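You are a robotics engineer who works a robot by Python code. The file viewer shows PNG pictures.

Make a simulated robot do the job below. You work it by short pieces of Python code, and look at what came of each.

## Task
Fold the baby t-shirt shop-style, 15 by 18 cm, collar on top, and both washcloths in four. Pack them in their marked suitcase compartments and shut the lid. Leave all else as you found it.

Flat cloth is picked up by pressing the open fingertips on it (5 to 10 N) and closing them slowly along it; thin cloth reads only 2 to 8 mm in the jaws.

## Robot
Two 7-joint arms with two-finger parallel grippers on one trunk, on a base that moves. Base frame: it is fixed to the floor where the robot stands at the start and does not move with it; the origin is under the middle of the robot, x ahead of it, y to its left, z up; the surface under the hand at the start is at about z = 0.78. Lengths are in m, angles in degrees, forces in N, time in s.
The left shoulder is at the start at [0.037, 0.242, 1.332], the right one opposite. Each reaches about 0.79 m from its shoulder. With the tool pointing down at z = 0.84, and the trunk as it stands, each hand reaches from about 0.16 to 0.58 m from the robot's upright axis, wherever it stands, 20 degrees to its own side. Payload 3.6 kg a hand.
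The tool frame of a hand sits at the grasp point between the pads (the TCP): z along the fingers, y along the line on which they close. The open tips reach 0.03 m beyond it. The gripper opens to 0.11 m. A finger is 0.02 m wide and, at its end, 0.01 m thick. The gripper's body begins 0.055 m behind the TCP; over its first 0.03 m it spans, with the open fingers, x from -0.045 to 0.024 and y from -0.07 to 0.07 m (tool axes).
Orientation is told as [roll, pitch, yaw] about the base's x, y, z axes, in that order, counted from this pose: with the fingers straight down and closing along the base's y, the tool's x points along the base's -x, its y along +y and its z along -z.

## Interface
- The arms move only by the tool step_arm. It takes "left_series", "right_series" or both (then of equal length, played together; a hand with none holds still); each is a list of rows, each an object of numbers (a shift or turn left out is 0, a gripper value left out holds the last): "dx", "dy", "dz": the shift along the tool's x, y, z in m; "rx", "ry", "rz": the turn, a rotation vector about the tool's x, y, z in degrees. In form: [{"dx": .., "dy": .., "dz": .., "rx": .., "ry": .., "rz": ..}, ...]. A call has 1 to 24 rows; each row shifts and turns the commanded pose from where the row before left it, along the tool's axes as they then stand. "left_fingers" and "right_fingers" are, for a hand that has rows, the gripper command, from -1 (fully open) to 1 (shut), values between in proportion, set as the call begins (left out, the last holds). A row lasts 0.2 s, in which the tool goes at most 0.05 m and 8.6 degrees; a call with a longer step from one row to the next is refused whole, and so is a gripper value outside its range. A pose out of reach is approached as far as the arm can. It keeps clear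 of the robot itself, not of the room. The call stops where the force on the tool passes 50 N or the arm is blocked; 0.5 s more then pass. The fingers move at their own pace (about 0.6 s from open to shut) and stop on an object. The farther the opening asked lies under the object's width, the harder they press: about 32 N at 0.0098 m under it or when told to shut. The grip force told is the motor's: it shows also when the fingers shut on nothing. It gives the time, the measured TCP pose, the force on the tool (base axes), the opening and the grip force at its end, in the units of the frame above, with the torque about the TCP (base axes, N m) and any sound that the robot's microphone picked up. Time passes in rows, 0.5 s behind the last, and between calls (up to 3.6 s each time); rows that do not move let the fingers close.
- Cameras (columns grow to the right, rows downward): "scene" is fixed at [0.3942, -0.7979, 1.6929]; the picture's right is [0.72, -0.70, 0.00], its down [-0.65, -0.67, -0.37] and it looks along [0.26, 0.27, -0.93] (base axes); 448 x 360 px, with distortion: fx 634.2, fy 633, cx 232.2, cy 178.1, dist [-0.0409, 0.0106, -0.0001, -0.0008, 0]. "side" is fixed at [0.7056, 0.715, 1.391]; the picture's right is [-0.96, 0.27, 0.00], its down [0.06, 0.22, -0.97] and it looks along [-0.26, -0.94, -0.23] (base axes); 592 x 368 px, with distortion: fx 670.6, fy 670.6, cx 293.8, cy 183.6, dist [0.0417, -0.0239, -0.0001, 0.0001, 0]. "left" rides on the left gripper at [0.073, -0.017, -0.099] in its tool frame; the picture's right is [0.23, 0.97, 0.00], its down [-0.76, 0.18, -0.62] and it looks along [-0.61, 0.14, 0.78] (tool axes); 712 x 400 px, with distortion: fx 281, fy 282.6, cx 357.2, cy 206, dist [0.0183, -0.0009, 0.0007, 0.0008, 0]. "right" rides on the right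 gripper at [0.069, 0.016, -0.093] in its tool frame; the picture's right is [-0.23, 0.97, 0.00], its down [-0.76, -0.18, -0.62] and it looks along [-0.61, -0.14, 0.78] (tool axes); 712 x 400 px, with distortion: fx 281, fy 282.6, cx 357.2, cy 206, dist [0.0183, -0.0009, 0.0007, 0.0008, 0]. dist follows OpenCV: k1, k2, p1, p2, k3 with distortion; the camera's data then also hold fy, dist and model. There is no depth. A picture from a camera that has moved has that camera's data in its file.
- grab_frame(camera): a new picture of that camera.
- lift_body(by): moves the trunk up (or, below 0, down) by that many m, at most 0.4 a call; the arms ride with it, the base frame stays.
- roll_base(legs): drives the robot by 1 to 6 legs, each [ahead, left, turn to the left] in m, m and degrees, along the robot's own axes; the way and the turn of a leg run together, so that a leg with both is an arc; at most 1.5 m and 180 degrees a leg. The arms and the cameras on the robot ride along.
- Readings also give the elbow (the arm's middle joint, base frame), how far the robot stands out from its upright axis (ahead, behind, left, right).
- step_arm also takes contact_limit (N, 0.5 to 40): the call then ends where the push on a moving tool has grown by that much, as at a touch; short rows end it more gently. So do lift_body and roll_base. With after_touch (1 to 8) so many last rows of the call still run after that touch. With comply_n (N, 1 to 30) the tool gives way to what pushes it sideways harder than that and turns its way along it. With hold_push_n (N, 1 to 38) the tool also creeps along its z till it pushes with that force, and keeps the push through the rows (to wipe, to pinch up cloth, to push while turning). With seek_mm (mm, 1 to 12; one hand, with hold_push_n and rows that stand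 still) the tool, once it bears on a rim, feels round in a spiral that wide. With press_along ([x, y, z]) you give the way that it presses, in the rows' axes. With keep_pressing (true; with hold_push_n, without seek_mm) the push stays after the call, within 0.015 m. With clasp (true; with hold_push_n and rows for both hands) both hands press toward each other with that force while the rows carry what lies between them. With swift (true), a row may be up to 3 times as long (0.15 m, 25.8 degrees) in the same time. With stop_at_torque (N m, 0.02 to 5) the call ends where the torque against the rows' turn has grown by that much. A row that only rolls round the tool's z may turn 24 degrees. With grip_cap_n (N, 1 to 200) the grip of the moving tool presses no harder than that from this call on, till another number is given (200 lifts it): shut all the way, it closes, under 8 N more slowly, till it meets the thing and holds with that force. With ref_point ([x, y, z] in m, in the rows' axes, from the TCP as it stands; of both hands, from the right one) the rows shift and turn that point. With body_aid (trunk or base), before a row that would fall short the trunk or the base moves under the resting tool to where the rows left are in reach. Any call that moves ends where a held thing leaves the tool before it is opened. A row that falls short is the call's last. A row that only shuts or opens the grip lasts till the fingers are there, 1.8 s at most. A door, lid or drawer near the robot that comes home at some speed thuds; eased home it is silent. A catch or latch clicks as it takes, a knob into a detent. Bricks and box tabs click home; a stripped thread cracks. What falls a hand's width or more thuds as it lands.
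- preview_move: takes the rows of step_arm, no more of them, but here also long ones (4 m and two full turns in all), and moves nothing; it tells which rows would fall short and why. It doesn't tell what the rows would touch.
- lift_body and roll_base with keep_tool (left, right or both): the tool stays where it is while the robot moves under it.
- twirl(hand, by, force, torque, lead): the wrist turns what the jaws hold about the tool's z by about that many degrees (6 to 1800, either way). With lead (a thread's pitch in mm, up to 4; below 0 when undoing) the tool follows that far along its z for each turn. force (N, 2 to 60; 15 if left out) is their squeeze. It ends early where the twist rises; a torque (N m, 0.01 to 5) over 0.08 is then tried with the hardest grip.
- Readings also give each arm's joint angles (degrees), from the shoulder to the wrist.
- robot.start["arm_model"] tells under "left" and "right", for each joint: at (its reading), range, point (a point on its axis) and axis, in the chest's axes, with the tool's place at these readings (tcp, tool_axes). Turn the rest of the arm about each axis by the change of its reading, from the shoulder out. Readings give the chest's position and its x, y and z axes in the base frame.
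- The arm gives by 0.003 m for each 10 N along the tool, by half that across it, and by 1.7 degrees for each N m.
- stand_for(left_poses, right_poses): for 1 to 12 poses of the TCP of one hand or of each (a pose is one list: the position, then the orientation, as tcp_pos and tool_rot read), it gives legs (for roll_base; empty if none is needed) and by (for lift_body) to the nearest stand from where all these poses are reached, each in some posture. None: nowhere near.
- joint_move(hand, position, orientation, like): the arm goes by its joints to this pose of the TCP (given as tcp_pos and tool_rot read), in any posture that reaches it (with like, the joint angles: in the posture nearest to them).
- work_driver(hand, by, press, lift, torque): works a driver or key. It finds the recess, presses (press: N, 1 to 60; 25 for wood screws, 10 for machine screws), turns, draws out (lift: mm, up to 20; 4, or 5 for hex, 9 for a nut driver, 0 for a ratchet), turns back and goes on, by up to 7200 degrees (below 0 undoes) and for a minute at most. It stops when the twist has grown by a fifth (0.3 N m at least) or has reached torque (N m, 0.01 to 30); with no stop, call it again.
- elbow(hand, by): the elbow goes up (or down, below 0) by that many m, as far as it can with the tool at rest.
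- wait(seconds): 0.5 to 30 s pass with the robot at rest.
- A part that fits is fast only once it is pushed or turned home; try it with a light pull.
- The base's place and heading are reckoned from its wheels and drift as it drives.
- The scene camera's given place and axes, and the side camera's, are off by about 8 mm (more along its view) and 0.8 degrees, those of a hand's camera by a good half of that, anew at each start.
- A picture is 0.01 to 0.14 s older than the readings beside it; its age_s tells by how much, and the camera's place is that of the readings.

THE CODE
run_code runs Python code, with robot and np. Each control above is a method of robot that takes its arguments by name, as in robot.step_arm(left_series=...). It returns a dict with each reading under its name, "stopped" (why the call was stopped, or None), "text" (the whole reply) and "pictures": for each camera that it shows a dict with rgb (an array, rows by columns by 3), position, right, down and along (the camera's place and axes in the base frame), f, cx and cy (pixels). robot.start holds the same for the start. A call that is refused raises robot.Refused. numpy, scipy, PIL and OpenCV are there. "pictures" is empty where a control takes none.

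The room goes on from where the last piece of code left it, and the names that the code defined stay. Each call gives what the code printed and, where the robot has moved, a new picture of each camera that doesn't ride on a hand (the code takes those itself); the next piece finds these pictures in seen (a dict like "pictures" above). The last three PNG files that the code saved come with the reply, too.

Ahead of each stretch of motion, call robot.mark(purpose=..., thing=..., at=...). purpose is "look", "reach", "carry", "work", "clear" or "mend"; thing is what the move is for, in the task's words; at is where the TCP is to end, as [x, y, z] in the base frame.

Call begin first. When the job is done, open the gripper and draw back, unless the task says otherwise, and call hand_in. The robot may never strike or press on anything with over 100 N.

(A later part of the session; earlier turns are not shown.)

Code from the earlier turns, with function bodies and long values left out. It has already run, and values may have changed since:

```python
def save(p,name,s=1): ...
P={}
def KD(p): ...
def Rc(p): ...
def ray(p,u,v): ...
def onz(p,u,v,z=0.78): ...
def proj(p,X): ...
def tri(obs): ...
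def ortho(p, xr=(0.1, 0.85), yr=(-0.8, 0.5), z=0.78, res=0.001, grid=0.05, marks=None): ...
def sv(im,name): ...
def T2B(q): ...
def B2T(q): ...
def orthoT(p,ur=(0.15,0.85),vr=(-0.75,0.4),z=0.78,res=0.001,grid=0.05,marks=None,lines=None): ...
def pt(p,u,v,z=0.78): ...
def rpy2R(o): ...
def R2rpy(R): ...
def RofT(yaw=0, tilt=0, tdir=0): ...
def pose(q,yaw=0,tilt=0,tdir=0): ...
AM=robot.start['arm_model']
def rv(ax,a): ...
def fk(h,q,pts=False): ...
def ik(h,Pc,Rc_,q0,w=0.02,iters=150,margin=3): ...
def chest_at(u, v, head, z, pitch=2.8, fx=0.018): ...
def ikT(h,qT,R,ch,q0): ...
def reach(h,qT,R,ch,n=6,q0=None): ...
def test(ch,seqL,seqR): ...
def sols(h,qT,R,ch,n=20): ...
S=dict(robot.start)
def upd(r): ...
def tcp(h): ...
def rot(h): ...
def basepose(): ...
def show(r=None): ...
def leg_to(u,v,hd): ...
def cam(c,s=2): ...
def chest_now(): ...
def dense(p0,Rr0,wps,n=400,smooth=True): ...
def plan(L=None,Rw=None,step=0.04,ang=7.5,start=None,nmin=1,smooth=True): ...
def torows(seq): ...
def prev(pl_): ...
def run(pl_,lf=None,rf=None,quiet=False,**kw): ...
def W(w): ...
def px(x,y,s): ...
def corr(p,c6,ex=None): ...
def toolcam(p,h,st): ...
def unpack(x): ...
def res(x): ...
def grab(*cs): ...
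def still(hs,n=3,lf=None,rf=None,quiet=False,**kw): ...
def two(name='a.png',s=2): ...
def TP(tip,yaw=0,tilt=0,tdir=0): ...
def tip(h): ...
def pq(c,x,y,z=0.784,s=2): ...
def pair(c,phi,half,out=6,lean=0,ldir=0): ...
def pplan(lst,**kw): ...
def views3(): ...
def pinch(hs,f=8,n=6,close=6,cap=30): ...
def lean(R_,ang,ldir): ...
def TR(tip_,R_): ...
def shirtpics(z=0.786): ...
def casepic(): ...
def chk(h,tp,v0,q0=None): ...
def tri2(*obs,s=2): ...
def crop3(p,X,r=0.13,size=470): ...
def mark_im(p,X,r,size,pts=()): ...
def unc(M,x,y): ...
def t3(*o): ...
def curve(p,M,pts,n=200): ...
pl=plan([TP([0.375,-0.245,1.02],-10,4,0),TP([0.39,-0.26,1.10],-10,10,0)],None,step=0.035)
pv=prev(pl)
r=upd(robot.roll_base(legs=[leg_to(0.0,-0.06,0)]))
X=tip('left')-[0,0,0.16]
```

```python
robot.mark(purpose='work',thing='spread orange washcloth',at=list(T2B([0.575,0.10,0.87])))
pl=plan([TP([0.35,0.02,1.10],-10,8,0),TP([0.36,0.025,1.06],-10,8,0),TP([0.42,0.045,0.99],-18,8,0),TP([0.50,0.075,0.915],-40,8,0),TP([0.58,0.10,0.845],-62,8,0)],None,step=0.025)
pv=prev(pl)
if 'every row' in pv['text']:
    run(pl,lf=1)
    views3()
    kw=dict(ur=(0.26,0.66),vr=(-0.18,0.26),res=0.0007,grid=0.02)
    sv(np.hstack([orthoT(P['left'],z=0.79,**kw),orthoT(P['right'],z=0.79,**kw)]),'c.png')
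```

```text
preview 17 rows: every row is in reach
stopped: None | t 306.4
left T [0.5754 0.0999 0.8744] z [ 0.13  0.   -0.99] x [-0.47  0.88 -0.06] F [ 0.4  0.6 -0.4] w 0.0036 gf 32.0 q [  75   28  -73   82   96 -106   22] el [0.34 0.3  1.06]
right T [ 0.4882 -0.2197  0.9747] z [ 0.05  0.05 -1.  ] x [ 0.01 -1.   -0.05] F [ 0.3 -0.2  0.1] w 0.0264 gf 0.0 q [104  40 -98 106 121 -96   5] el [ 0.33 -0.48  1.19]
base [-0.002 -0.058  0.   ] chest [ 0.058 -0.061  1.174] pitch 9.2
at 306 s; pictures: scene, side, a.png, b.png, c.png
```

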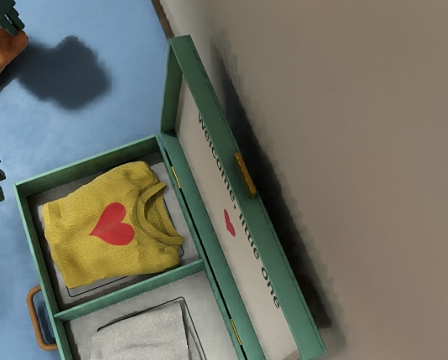

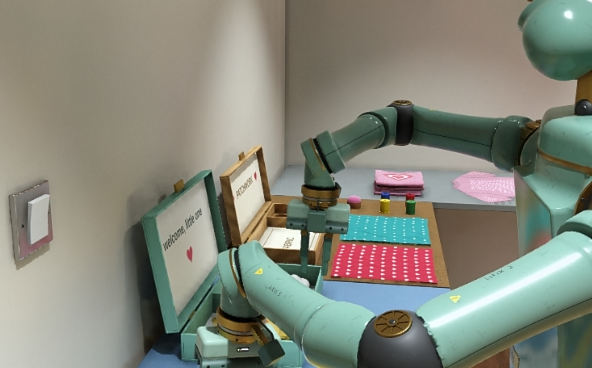

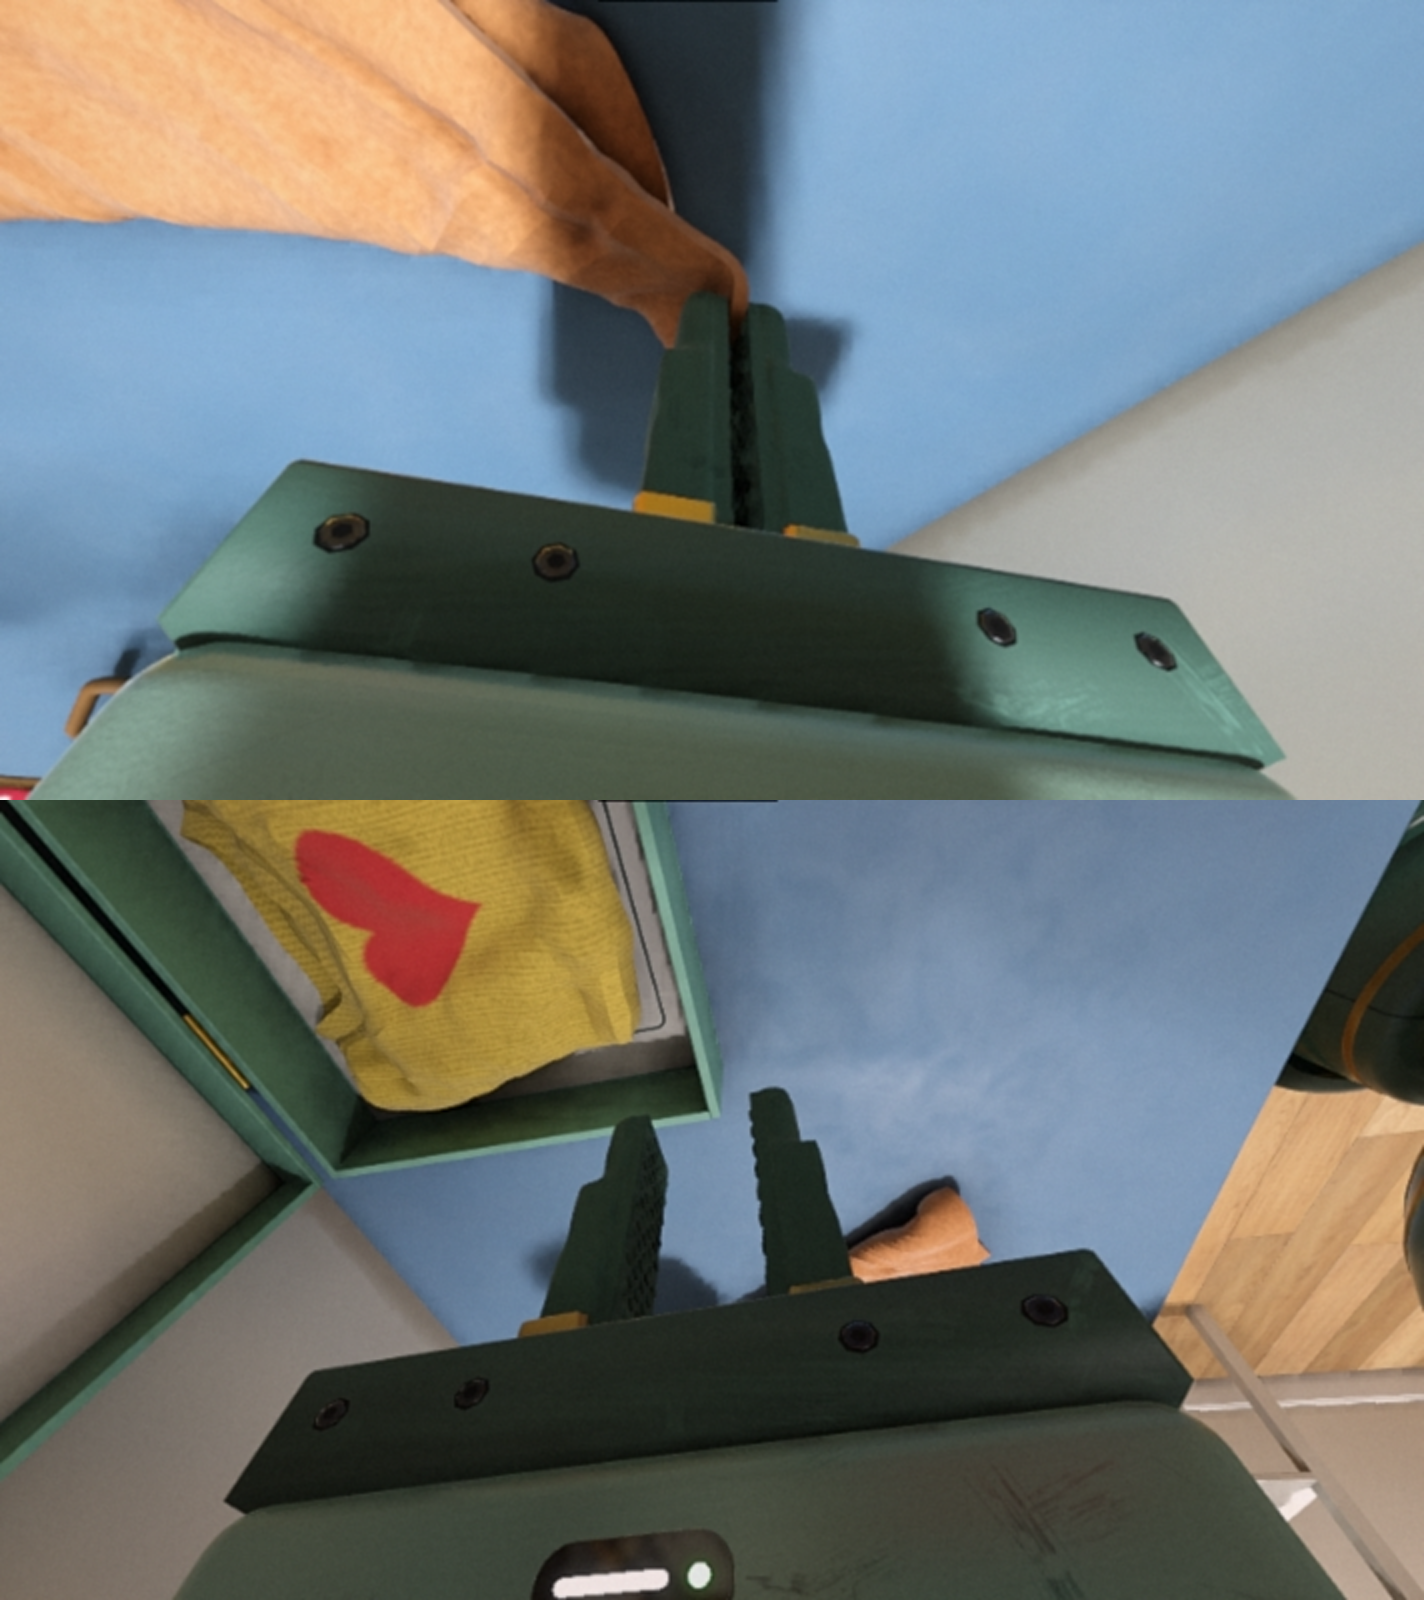

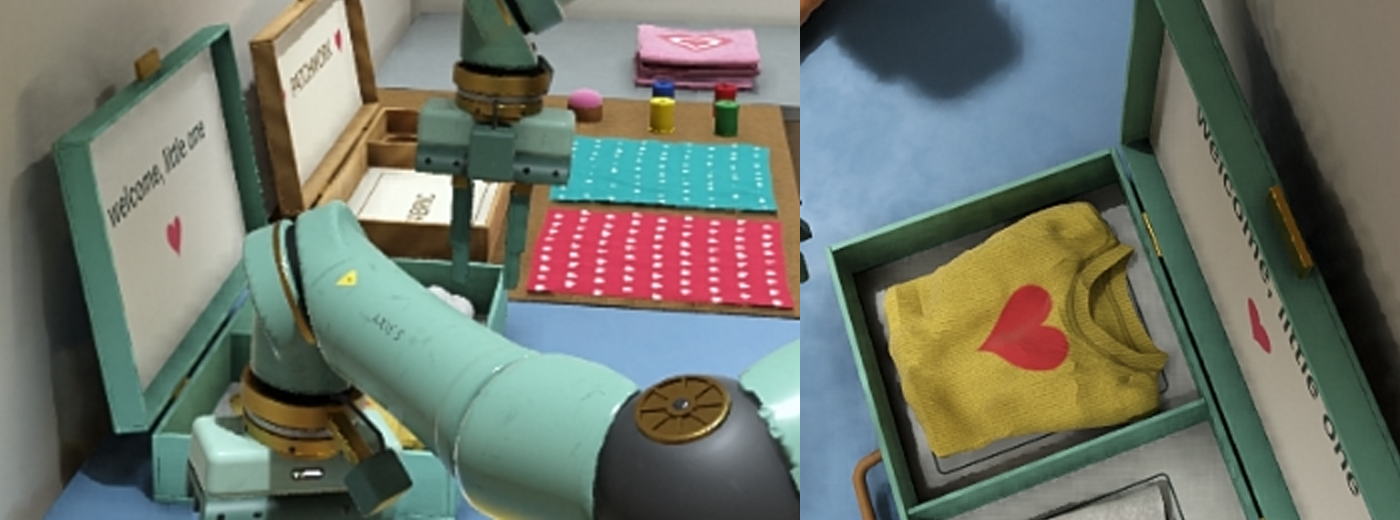

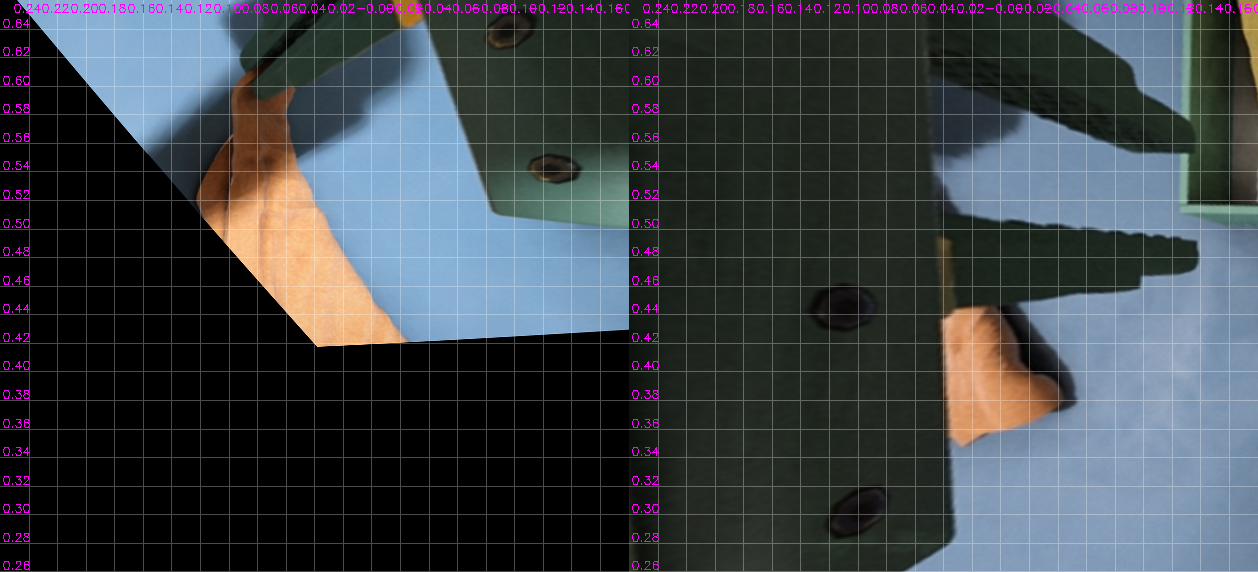

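```python
robot.mark(purpose='reach',thing='orange washcloth second corner',at=list(T2B([0.39,0.0,0.97])))
pl=plan(None,[TP([0.39,0.0,0.945],90,8,90)])
pv=prev(pl)
if 'every row' in pv['text']:
    run(pl,rf=W(0.036))
    two()
    kw=dict(ur=(0.24,0.64),vr=(-0.12,0.26),res=0.0006,grid=0.02)
    sv(np.hstack([orthoT(P['left'],z=0.79,**kw),orthoT(P['right'],z=0.79,**kw)]),'c.png')
```

```text
preview 6 rows: every row is in reach
stopped: None | t 308.0
left T [0.5752 0.0999 0.8747] z [ 0.13  0.   -0.99] x [-0.47  0.88 -0.06] F [ 0.6 -0.1 -0.7] w 0.0036 gf 32.7 q [  75   28  -73   82   96 -106   22] el [0.34 0.3  1.06]
right T [ 0.3891 -0.0035  0.9754] z [ 0.    0.14 -0.99] x [-0.   -0.99 -0.14] F [ 0.1 -0.2  0.3] w 0.0364 gf 0.0 q [106   8 -98 104 119 -88  32] el [ 0.39 -0.32  1.2 ]
base [-0.002 -0.058  0.   ] chest [ 0.058 -0.06   1.174] pitch 9.2
at 308 s; pictures: scene, side, a.png, c.png
```

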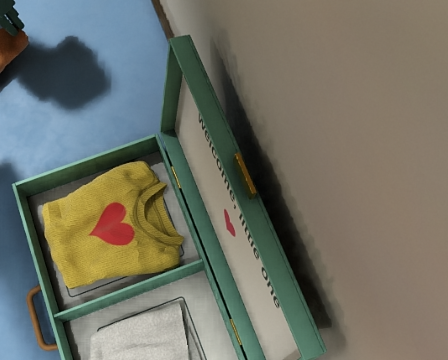

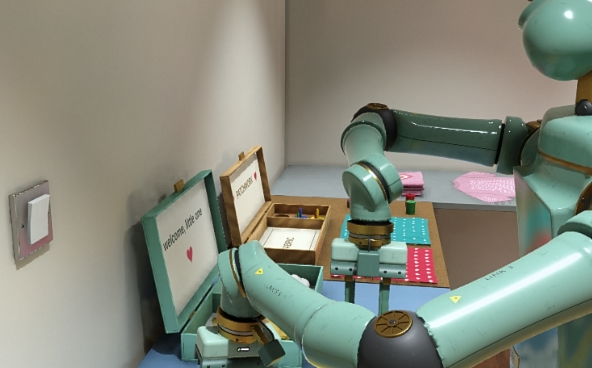

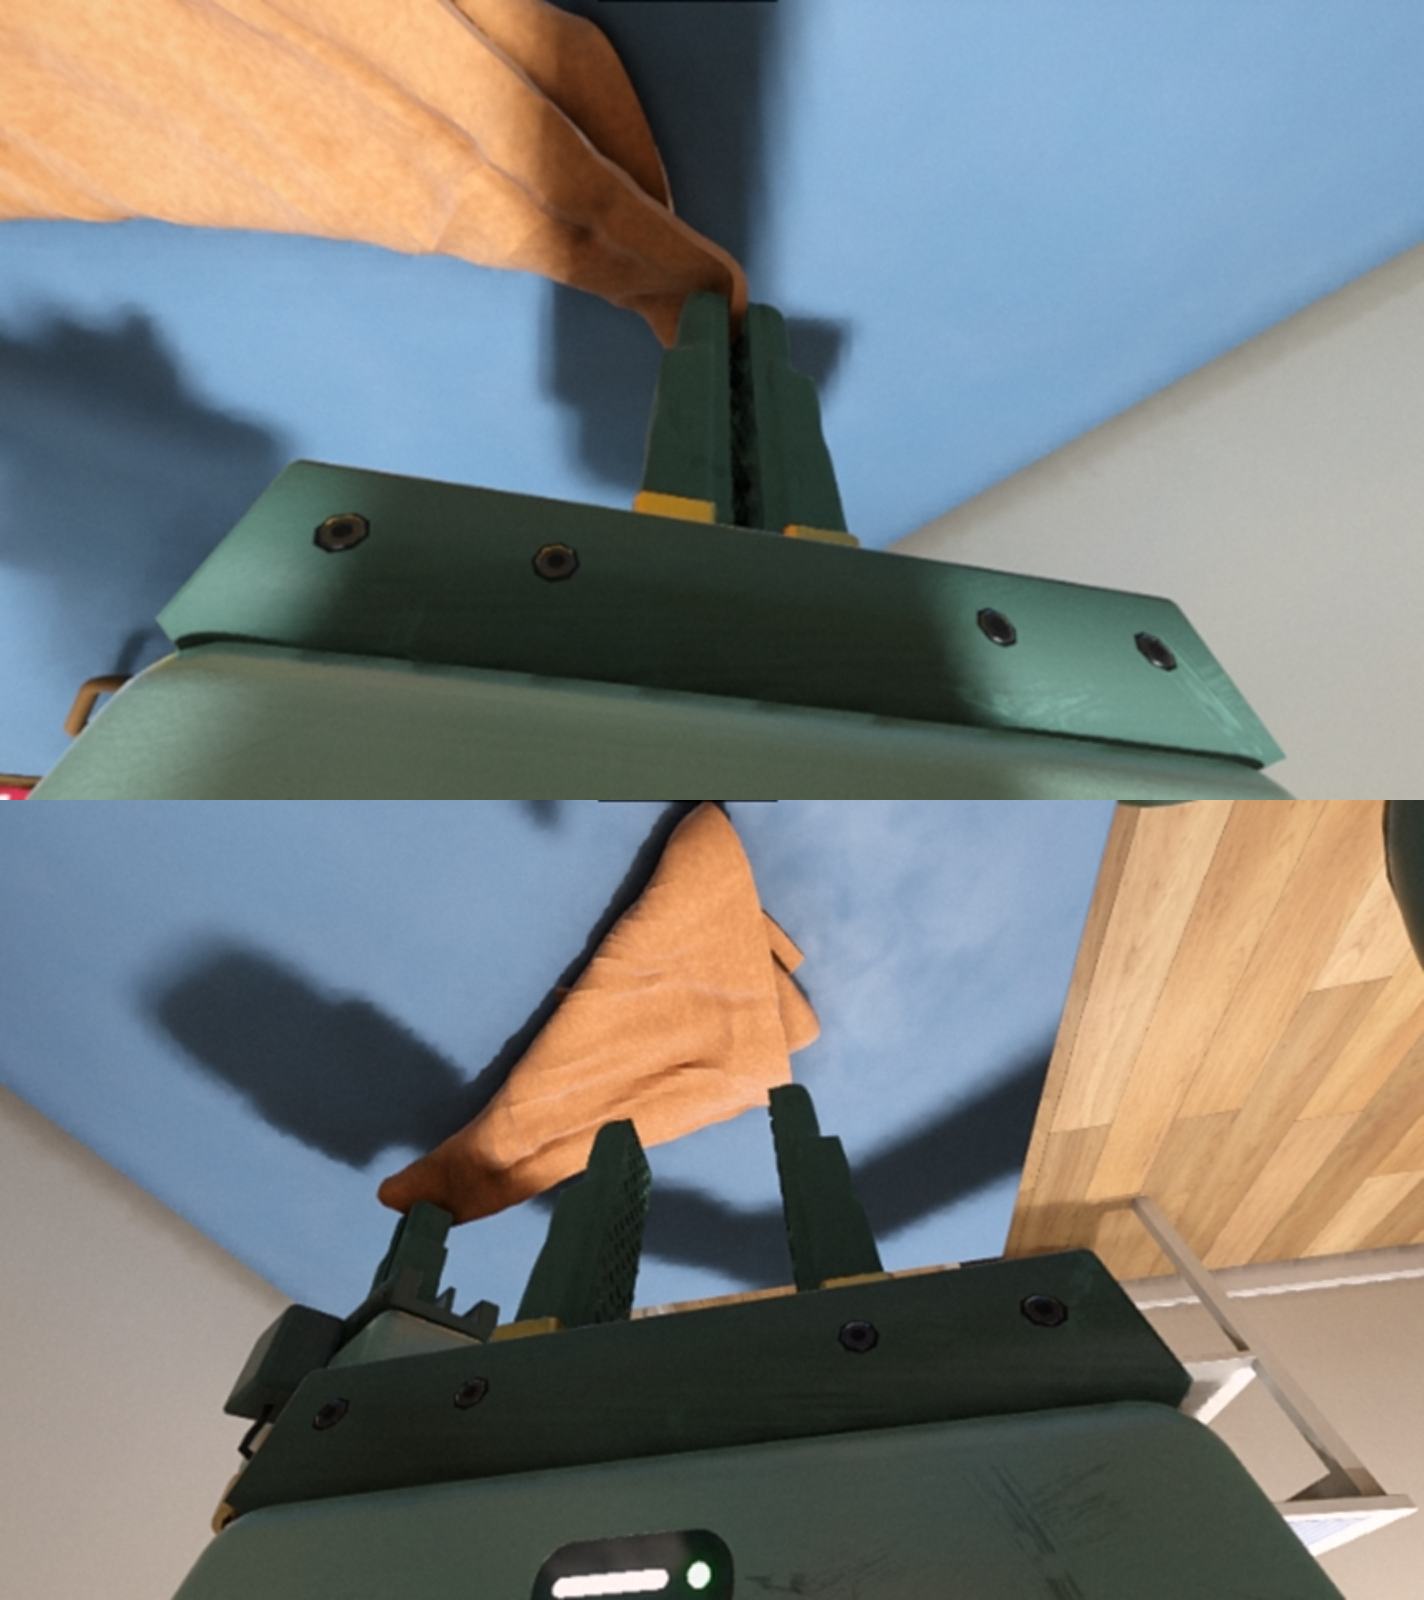

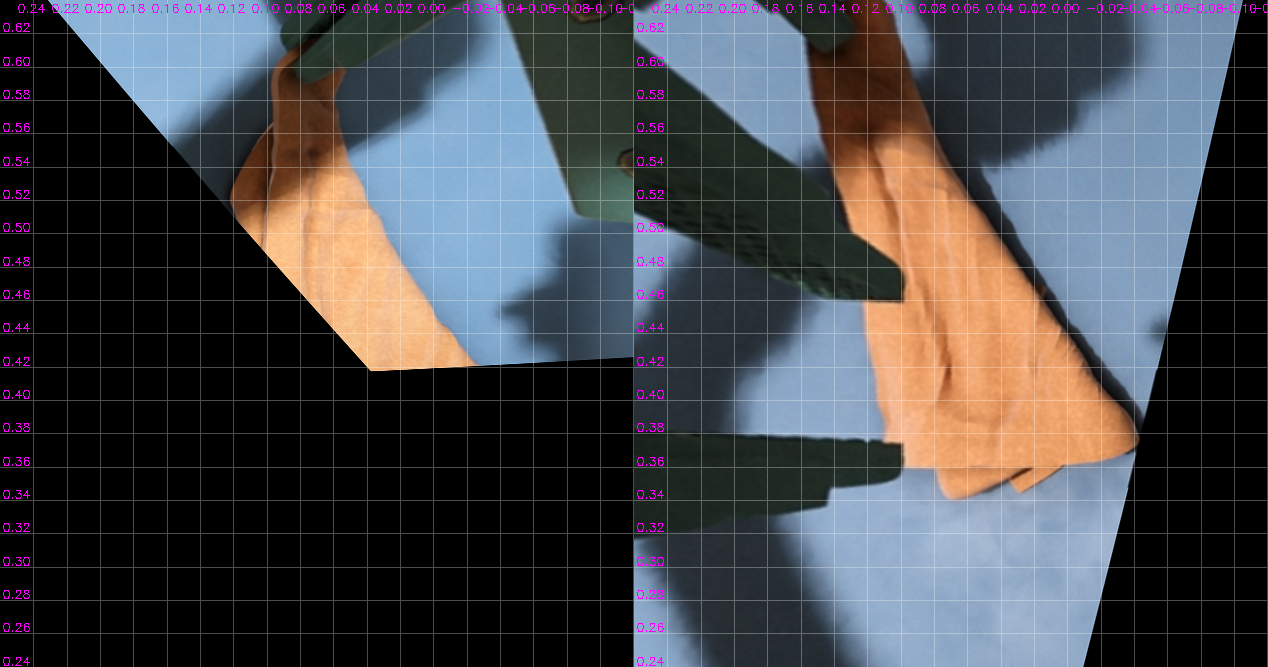

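```python
v0=basepose()[1]
for nm,h_,tp in [('E','right',TP([0.378,0.085,0.785],0)),('hangR','right',TP([0.34,0.05,1.025],0)),('hangL','left',TP([0.55,0.05,1.025],0)),('hangL15','left',TP([0.55,0.05,1.025],0,12,180)),('backL','left',TP([0.55,-0.11,0.878],-10,5,180)),('backR','right',TP([0.34,-0.11,0.878],0)),('endL','left',TP([0.55,0.02,0.805],-45,20,70)),('endR','right',TP([0.34,0.02,0.805],0,24,90))]:
    print(nm,chk(h_,tp,v0))
print(AM['right']['range'],AM['left']['range'])
pl=plan(None,[TP([0.385,0.045,0.91],45,4,90),TP([0.378,0.08,0.865],0)])
pv=prev(pl)
if 'every row' in pv['text']:
    run(pl)
    two()
    kw=dict(ur=(0.30,0.50),vr=(-0.04,0.18),res=0.0003,grid=0.02)
    sv(np.hstack([orthoT(P['right'],z=0.785,**kw),orthoT(P['right'],z=0.805,**kw)]),'c.png')
```

```text
E (array([  95,  -20, -120,   73,  115,  -73,  113]), 0.0)
hangR (array([ 134,   -9, -107,   96,  148,  -80,  116]), 0.0)
hangL (array([ 104,   23,  -84,   80,  135, -122,  100]), 0.0)
hangL15 (array([ 106,   17,  -90,   64,  151, -130,   96]), 0.0)
backL (array([  86,   -9,  -80,   45,  113, -113,   80]), 0.0)
backR (array([ 115,   15, -120,  124,  108,  -71,  125]), 0.0)
endL (array([  77,    7,  -86,   69,   95, -119,   58]), 0.0002)
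endR (array([  88,   12, -111,  111,   78,  -58,  124]), 0.0)
[[-66.0, 170.0], [-23.0, 147.0], [-147.0, 147.0], [2.0, 144.0], [-164.0, 164.0], [-164.0, 164.0], [-172.0, 172.0]] [[-66.0, 170.0], [-23.0, 147.0], [-147.0, 147.0], [2.0, 144.0], [-164.0, 164.0], [-164.0, 164.0], [-172.0, 172.0]]
preview 13 rows: every row is in reach
stopped: None | t 310.9
left T [0.5752 0.1    0.8746] z [ 0.13  0.   -0.99] x [-0.47  0.88 -0.06] F [ 0.3  0.  -0.4] w 0.0036 gf 32.0 q [  75   28  -73   82   96 -106   22] el [0.34 0.3  1.06]
right T [0.3783 0.0802 0.8947] z [-0.01 -0.   -1.  ] x [-1.   -0.    0.01] F [ 0.2 -0.   0.2] w 0.0364 gf 0.1 q [ 107  -17 -114   81  125  -77  115] el [ 0.37 -0.19  1.2 ]
base [-0.002 -0.058  0.   ] chest [ 0.058 -0.06   1.174] pitch 9.2
at 311 s; pictures: scene, side, a.png, c.png
```

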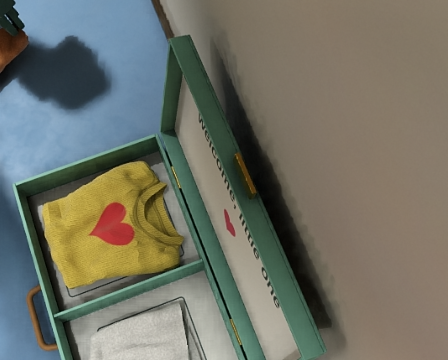

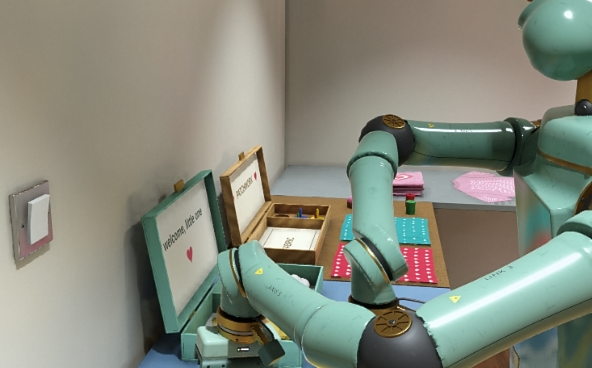

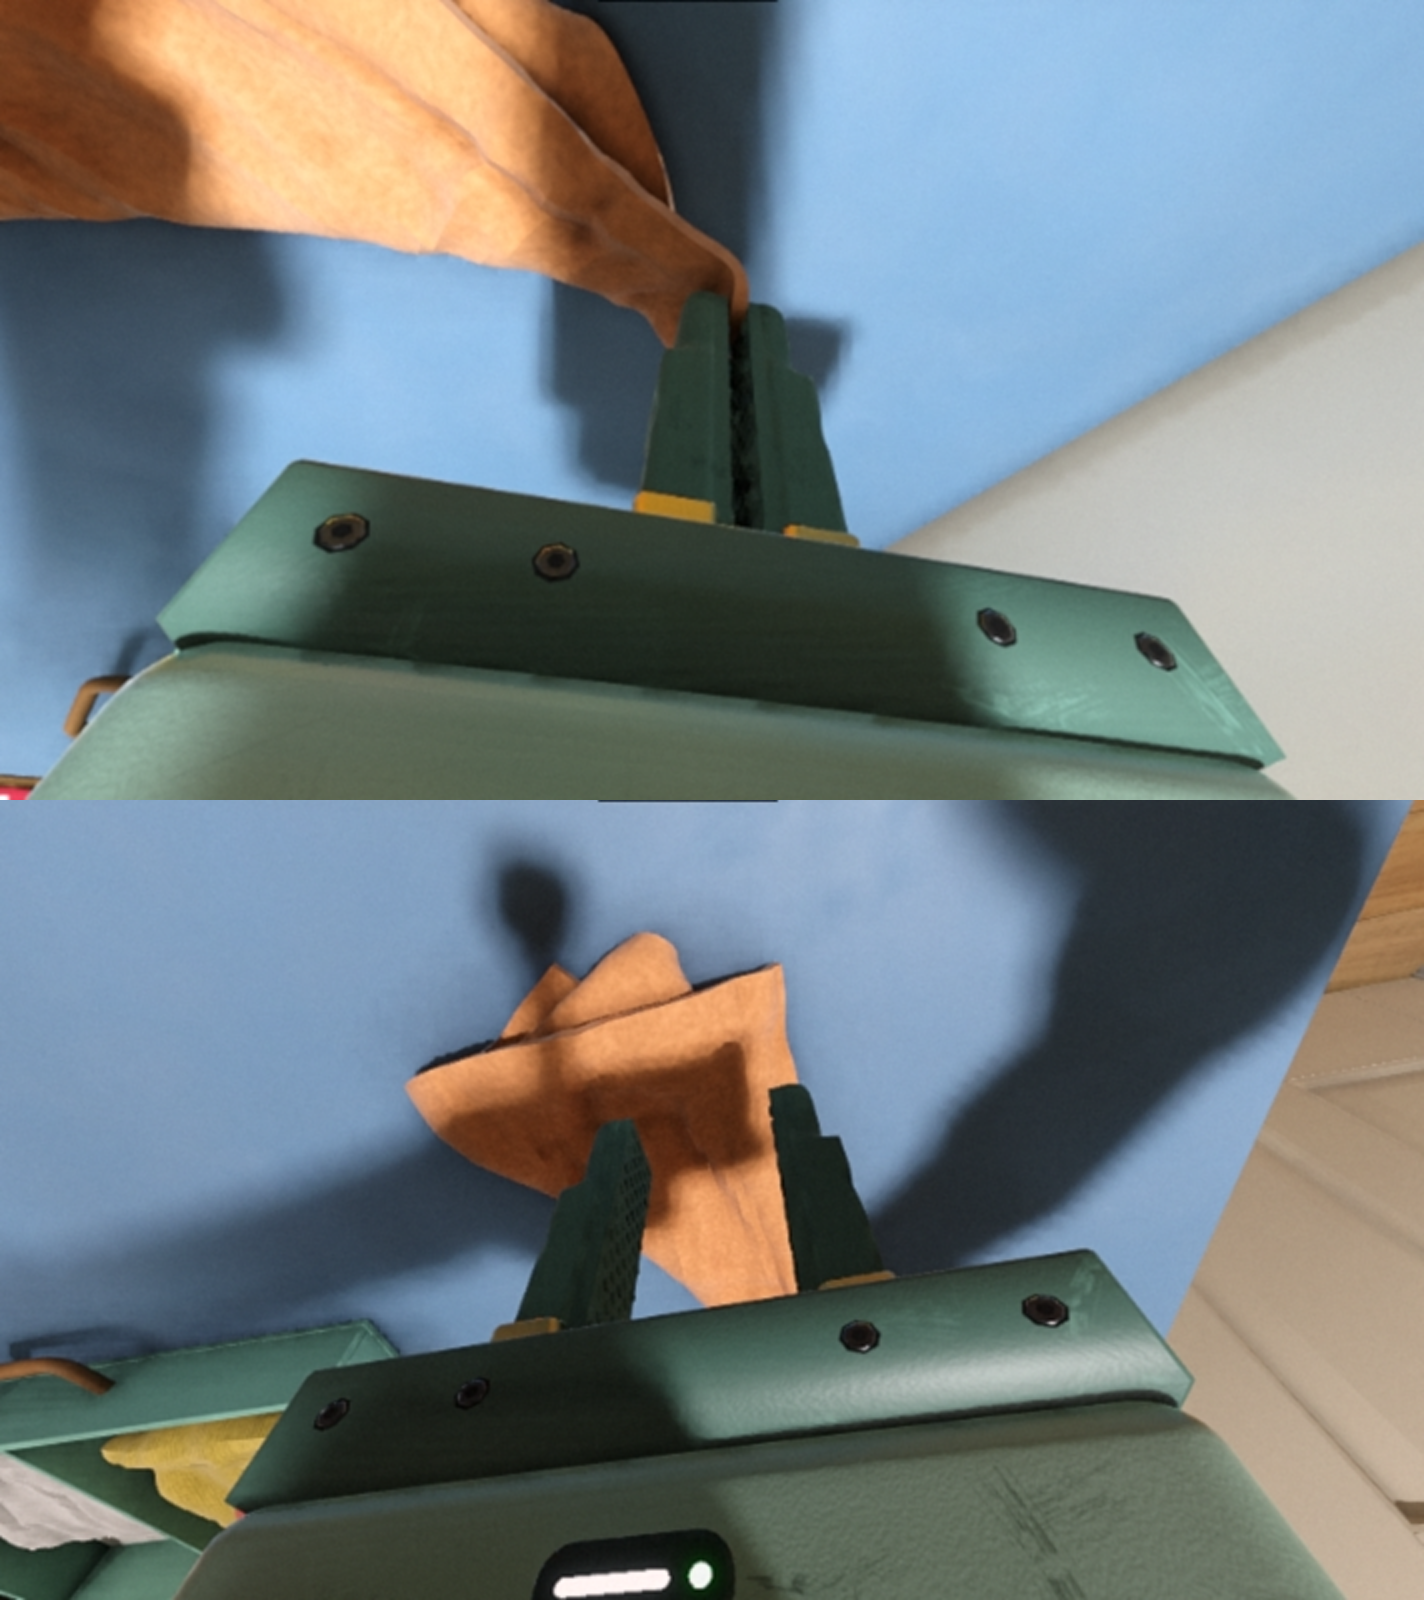

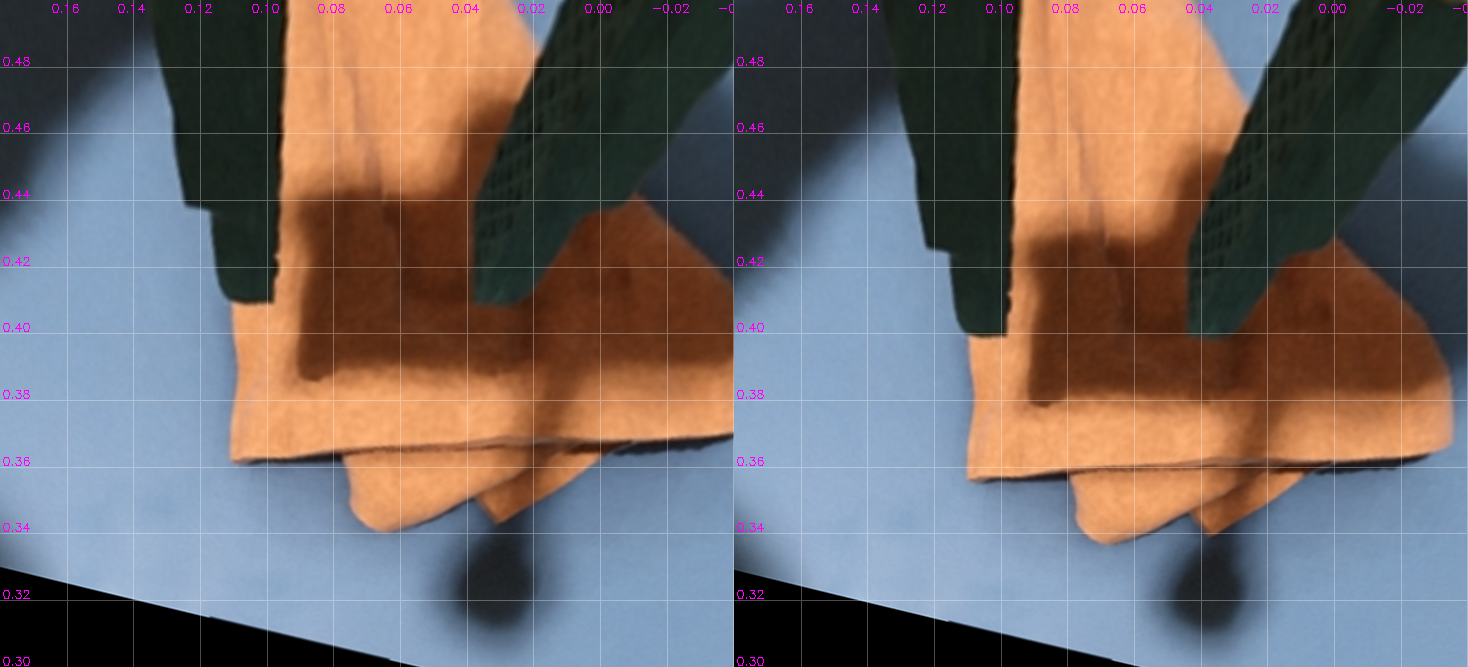

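```python
robot.mark(purpose='reach',thing='orange washcloth second corner',at=list(T2B([0.376,0.0955,0.813])))
pl=plan(None,[TP([0.376,0.094,0.83],0),TP([0.376,0.0955,0.794],0)],step=0.02)
pv=prev(plan(None,[TP([0.376,0.094,0.83],0),TP([0.376,0.0955,0.782],0)],step=0.02))
if 'every row' in pv['text']:
    run(pl,rf=W(0.026),quiet=True)
    grab('right'); sv(cam('right'),'b.png')
    pinch(['right'],f=8,n=4,close=4)
    two()
```

```text
preview 5 rows: every row is in reach
pressed [('right', array([0.3765, 0.0952, 0.7876]), 7.1)]
stopped: None | t 315.4
left T [0.5752 0.0998 0.8744] z [ 0.14  0.   -0.99] x [-0.47  0.88 -0.06] F [ 0.3  0.7 -0.4] w 0.0036 gf 31.8 q [  75   28  -73   82   96 -106   22] el [0.34 0.3  1.06]
right T [0.3759 0.0947 0.8177] z [ 0.01  0.   -1.  ] x [-1.   -0.   -0.01] F [-0.4 -1.4  7.3] w 0.0 gf 22.3 q [  89  -19 -112   71  110  -82  116] el [ 0.36 -0.18  1.11]
base [-0.002 -0.058  0.   ] chest [ 0.058 -0.061  1.174] pitch 9.2
at 315 s; pictures: scene, side, b.png, a.png
```

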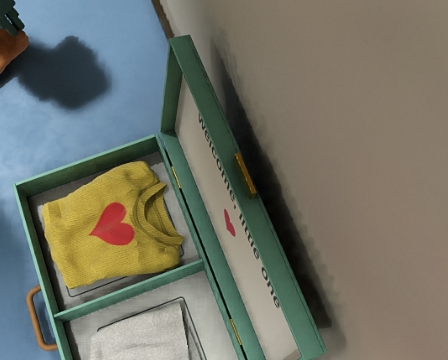

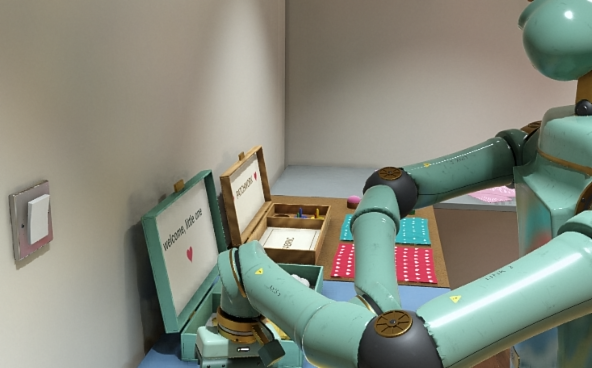

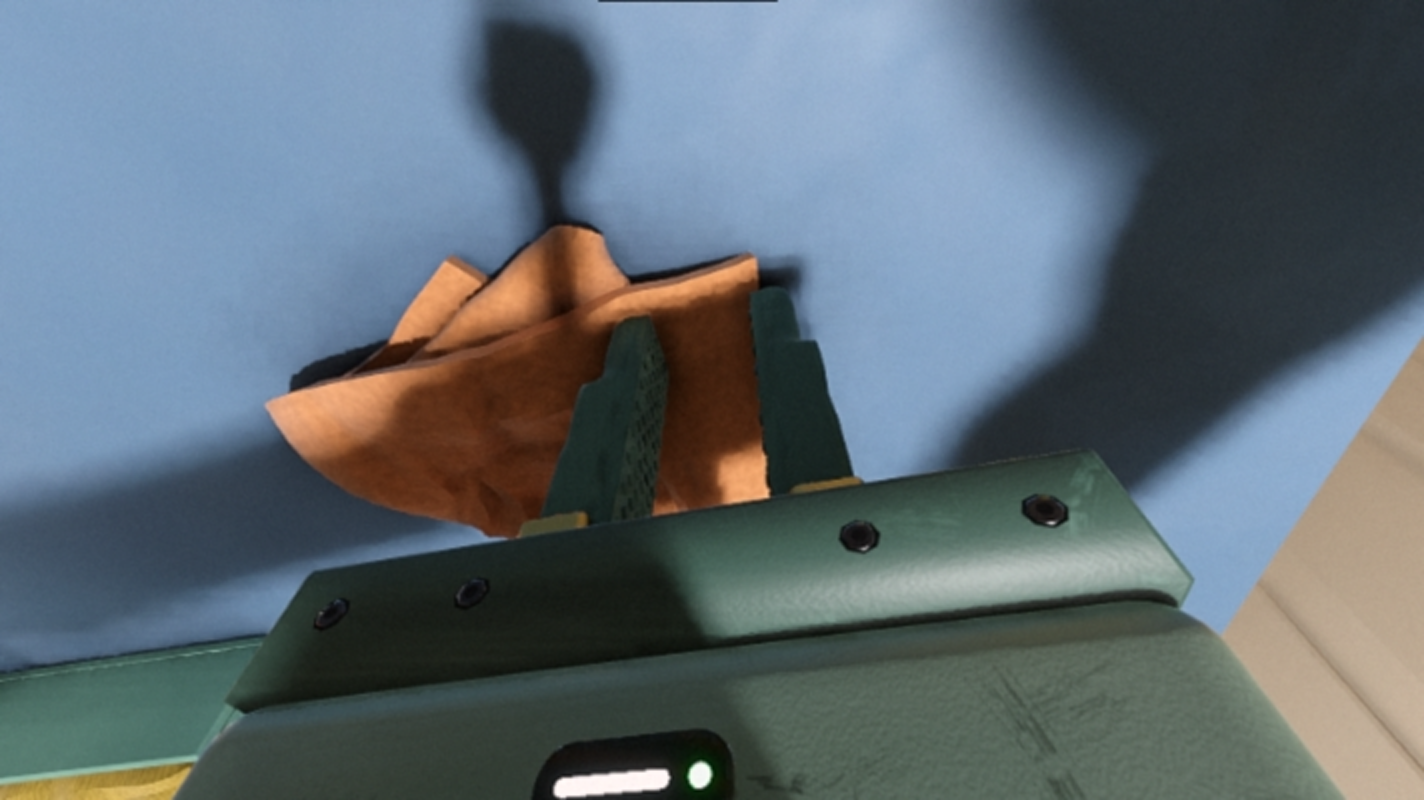

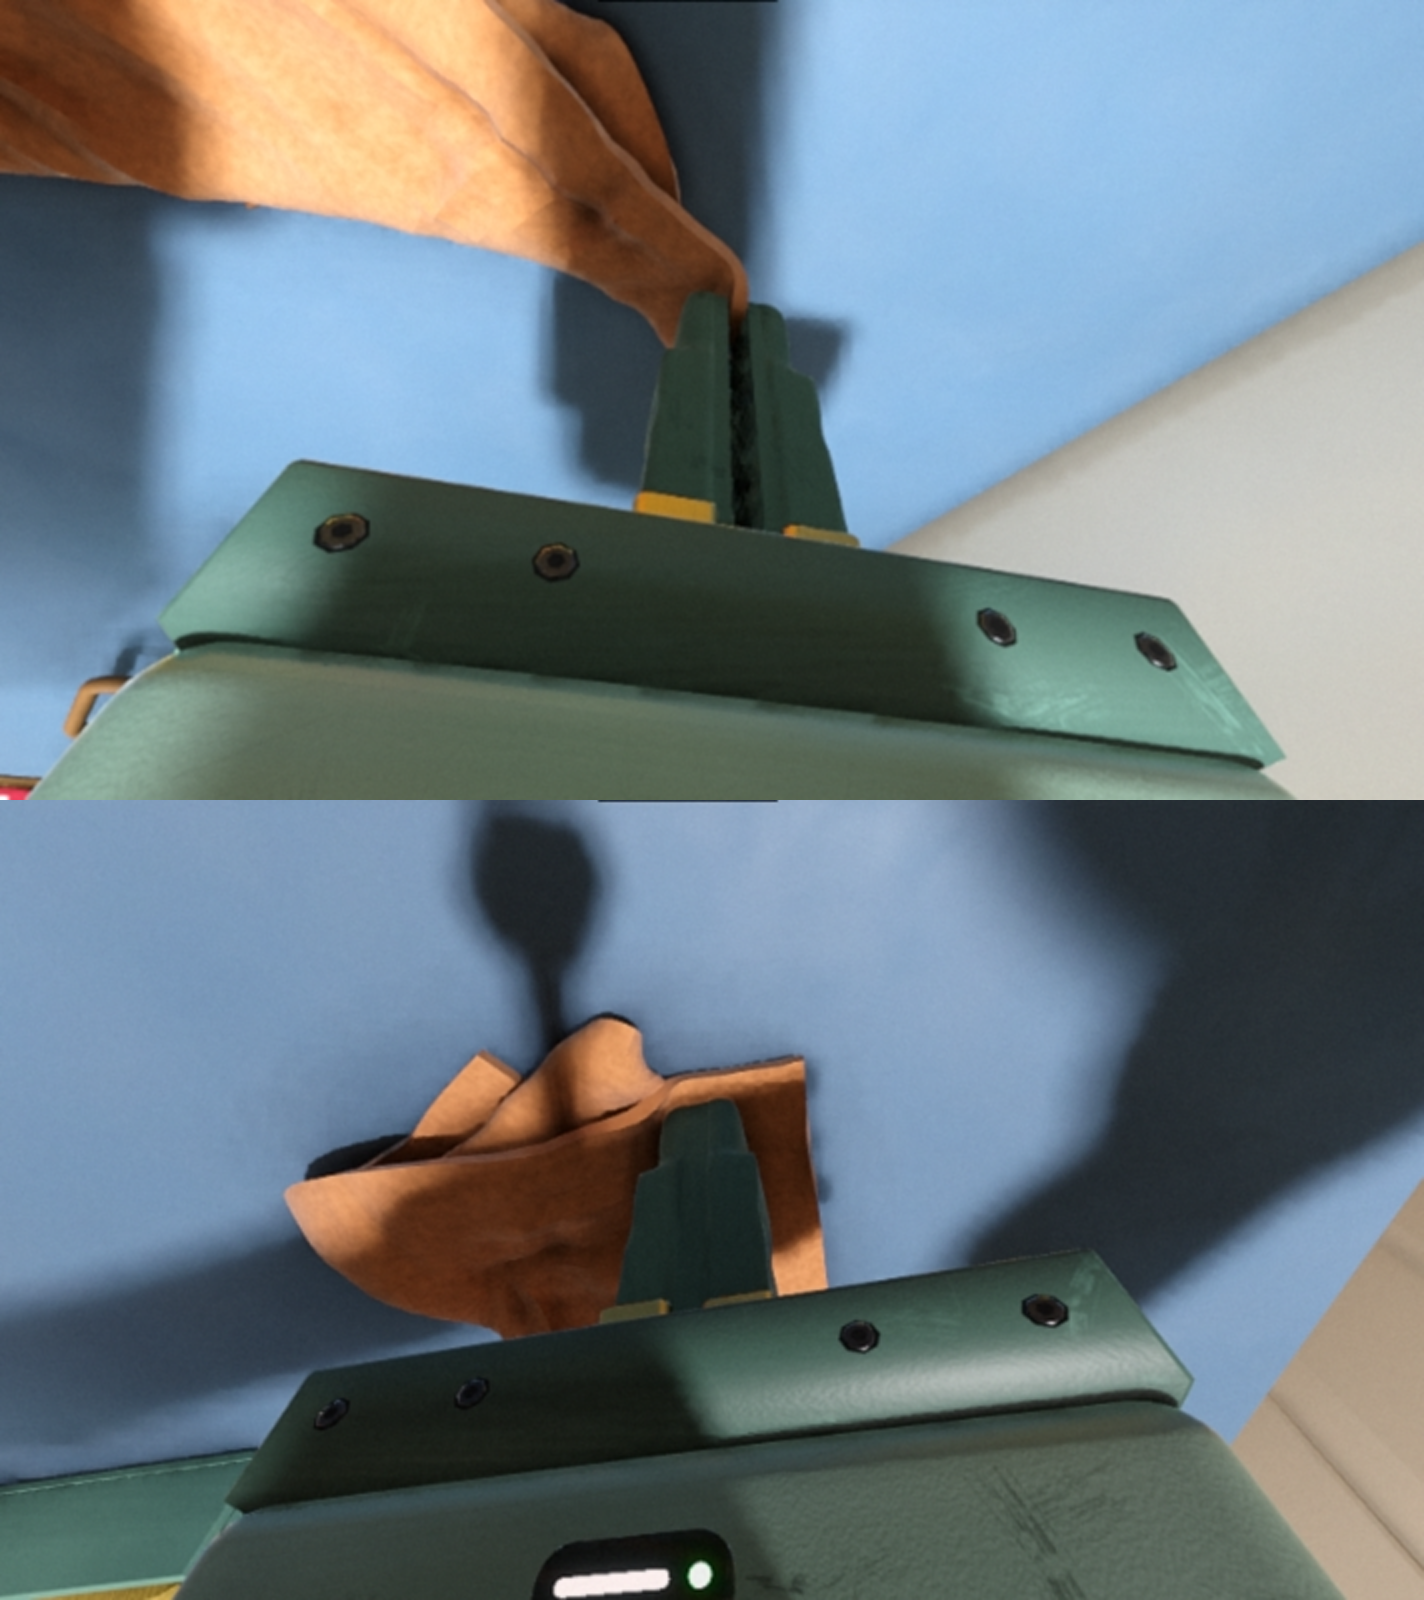

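```python
kw=dict(ur=(0.32,0.44),vr=(0.02,0.16),res=0.0002,grid=0.01)
sv(np.hstack([orthoT(P['right'],z=0.784,**kw),orthoT(P['right'],z=0.79,**kw)]),'c.png')
print(pq('right',803,257,0.785),pq('right',665,278,0.787),pq('right',640,230,0.787))
for v in [0.11,0.125,0.135]:
    pv=prev(plan(None,[TP([0.376,0.10,0.81],0),TP([0.376,v,0.783],0)]))
```

```text
[0.3618 0.1241 0.785 ] [0.3583 0.0882 0.787 ] [0.3447 0.0859 0.787 ]
preview 2 rows: every row is in reach
preview 2 rows: every row is in reach
preview 2 rows: right hand would fall short: row 2 (row 2: joint 2 at its end (1 is at the shoulder); short by 0.006 m and 0.0 degrees; the last pose is in reach with the trunk moved by -0.05 m; with body_aid the robot looks for a place from which the rows are in reach)
at 315 s; pictures: scene, side, c.png
```

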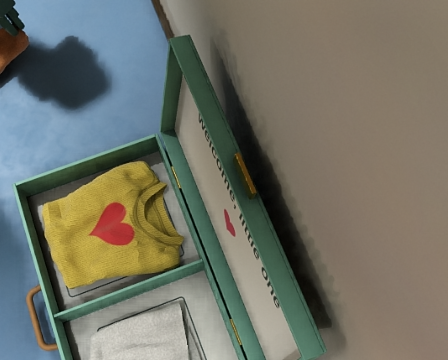

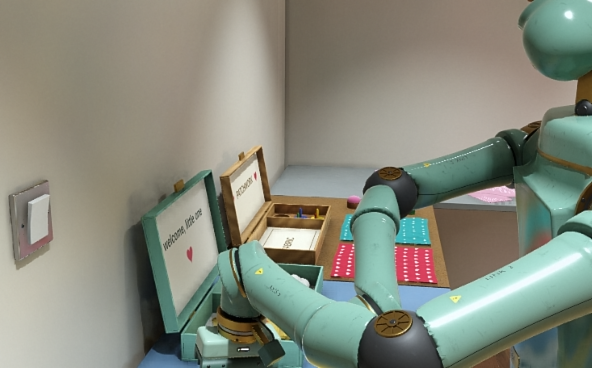

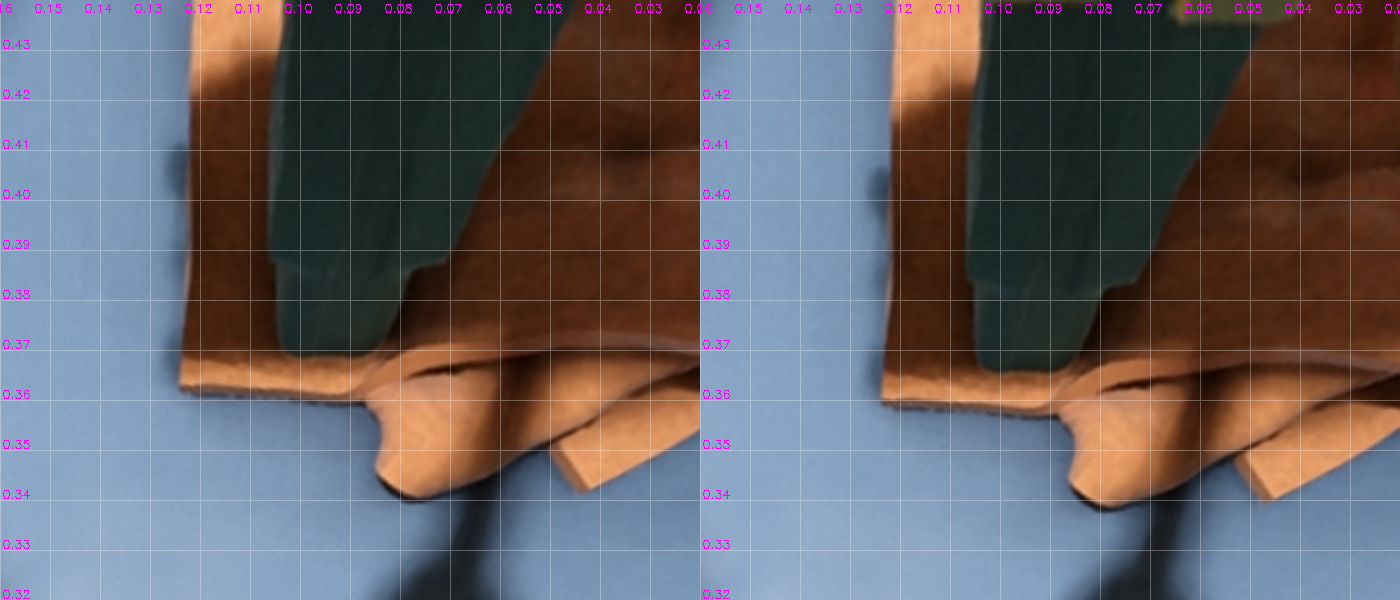

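```python
robot.mark(purpose='mend',thing='orange washcloth second corner',at=list(T2B([0.376,0.123,0.813])))
run(plan(None,[TP([0.376,0.097,0.798],0),TP([0.376,0.111,0.798],0),TP([0.376,0.112,0.787],0)],step=0.012),quiet=True)
r=still(['right'],3,hold_push_n=5,quiet=True); print(tip('right'),S['right_contact_force'])
t=tip('right')
r=run(plan(None,[TP([0.376,0.127,t[2]],0)],step=0.005),hold_push_n=5,quiet=True); print(tip('right'),S['right_contact_force'])
run(plan(None,[TP([0.376,0.126,0.80],0)],step=0.015),quiet=True)
run(plan(None,[TP([0.376,0.123,0.798],0)],step=0.015,nmin=2),rf=W(0.028))
grab('right'); sv(cam('right'),'a.png')
kw=dict(ur=(0.32,0.44),vr=(0.04,0.18),res=0.0002,grid=0.01)
sv(orthoT(P['right'],z=0.785,**kw),'c.png')
```

```text
[0.37608545 0.11243333 0.78360059] [-1.0, -0.4, 4.4]
[0.3759272  0.12674654 0.78330018] [-0.9, -1.3, 4.6]
stopped: None | t 319.7
left T [0.5755 0.0999 0.8742] z [ 0.13  0.   -0.99] x [-0.47  0.88 -0.06] F [ 0.5  0.6 -0.3] w 0.0036 gf 32.5 q [  75   28  -73   82   96 -106   22] el [0.34 0.3  1.06]
right T [0.3758 0.1239 0.8277] z [ 0. -0. -1.] x [-1. -0.  0.] F [0.2 0.1 0.3] w 0.028 gf 0.1 q [  82  -23 -102   63  106  -94  116] el [ 0.34 -0.16  1.08]
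base [-0.002 -0.058  0.   ] chest [ 0.058 -0.06   1.175] pitch 9.1
at 320 s; pictures: scene, side, a.png, c.png
```

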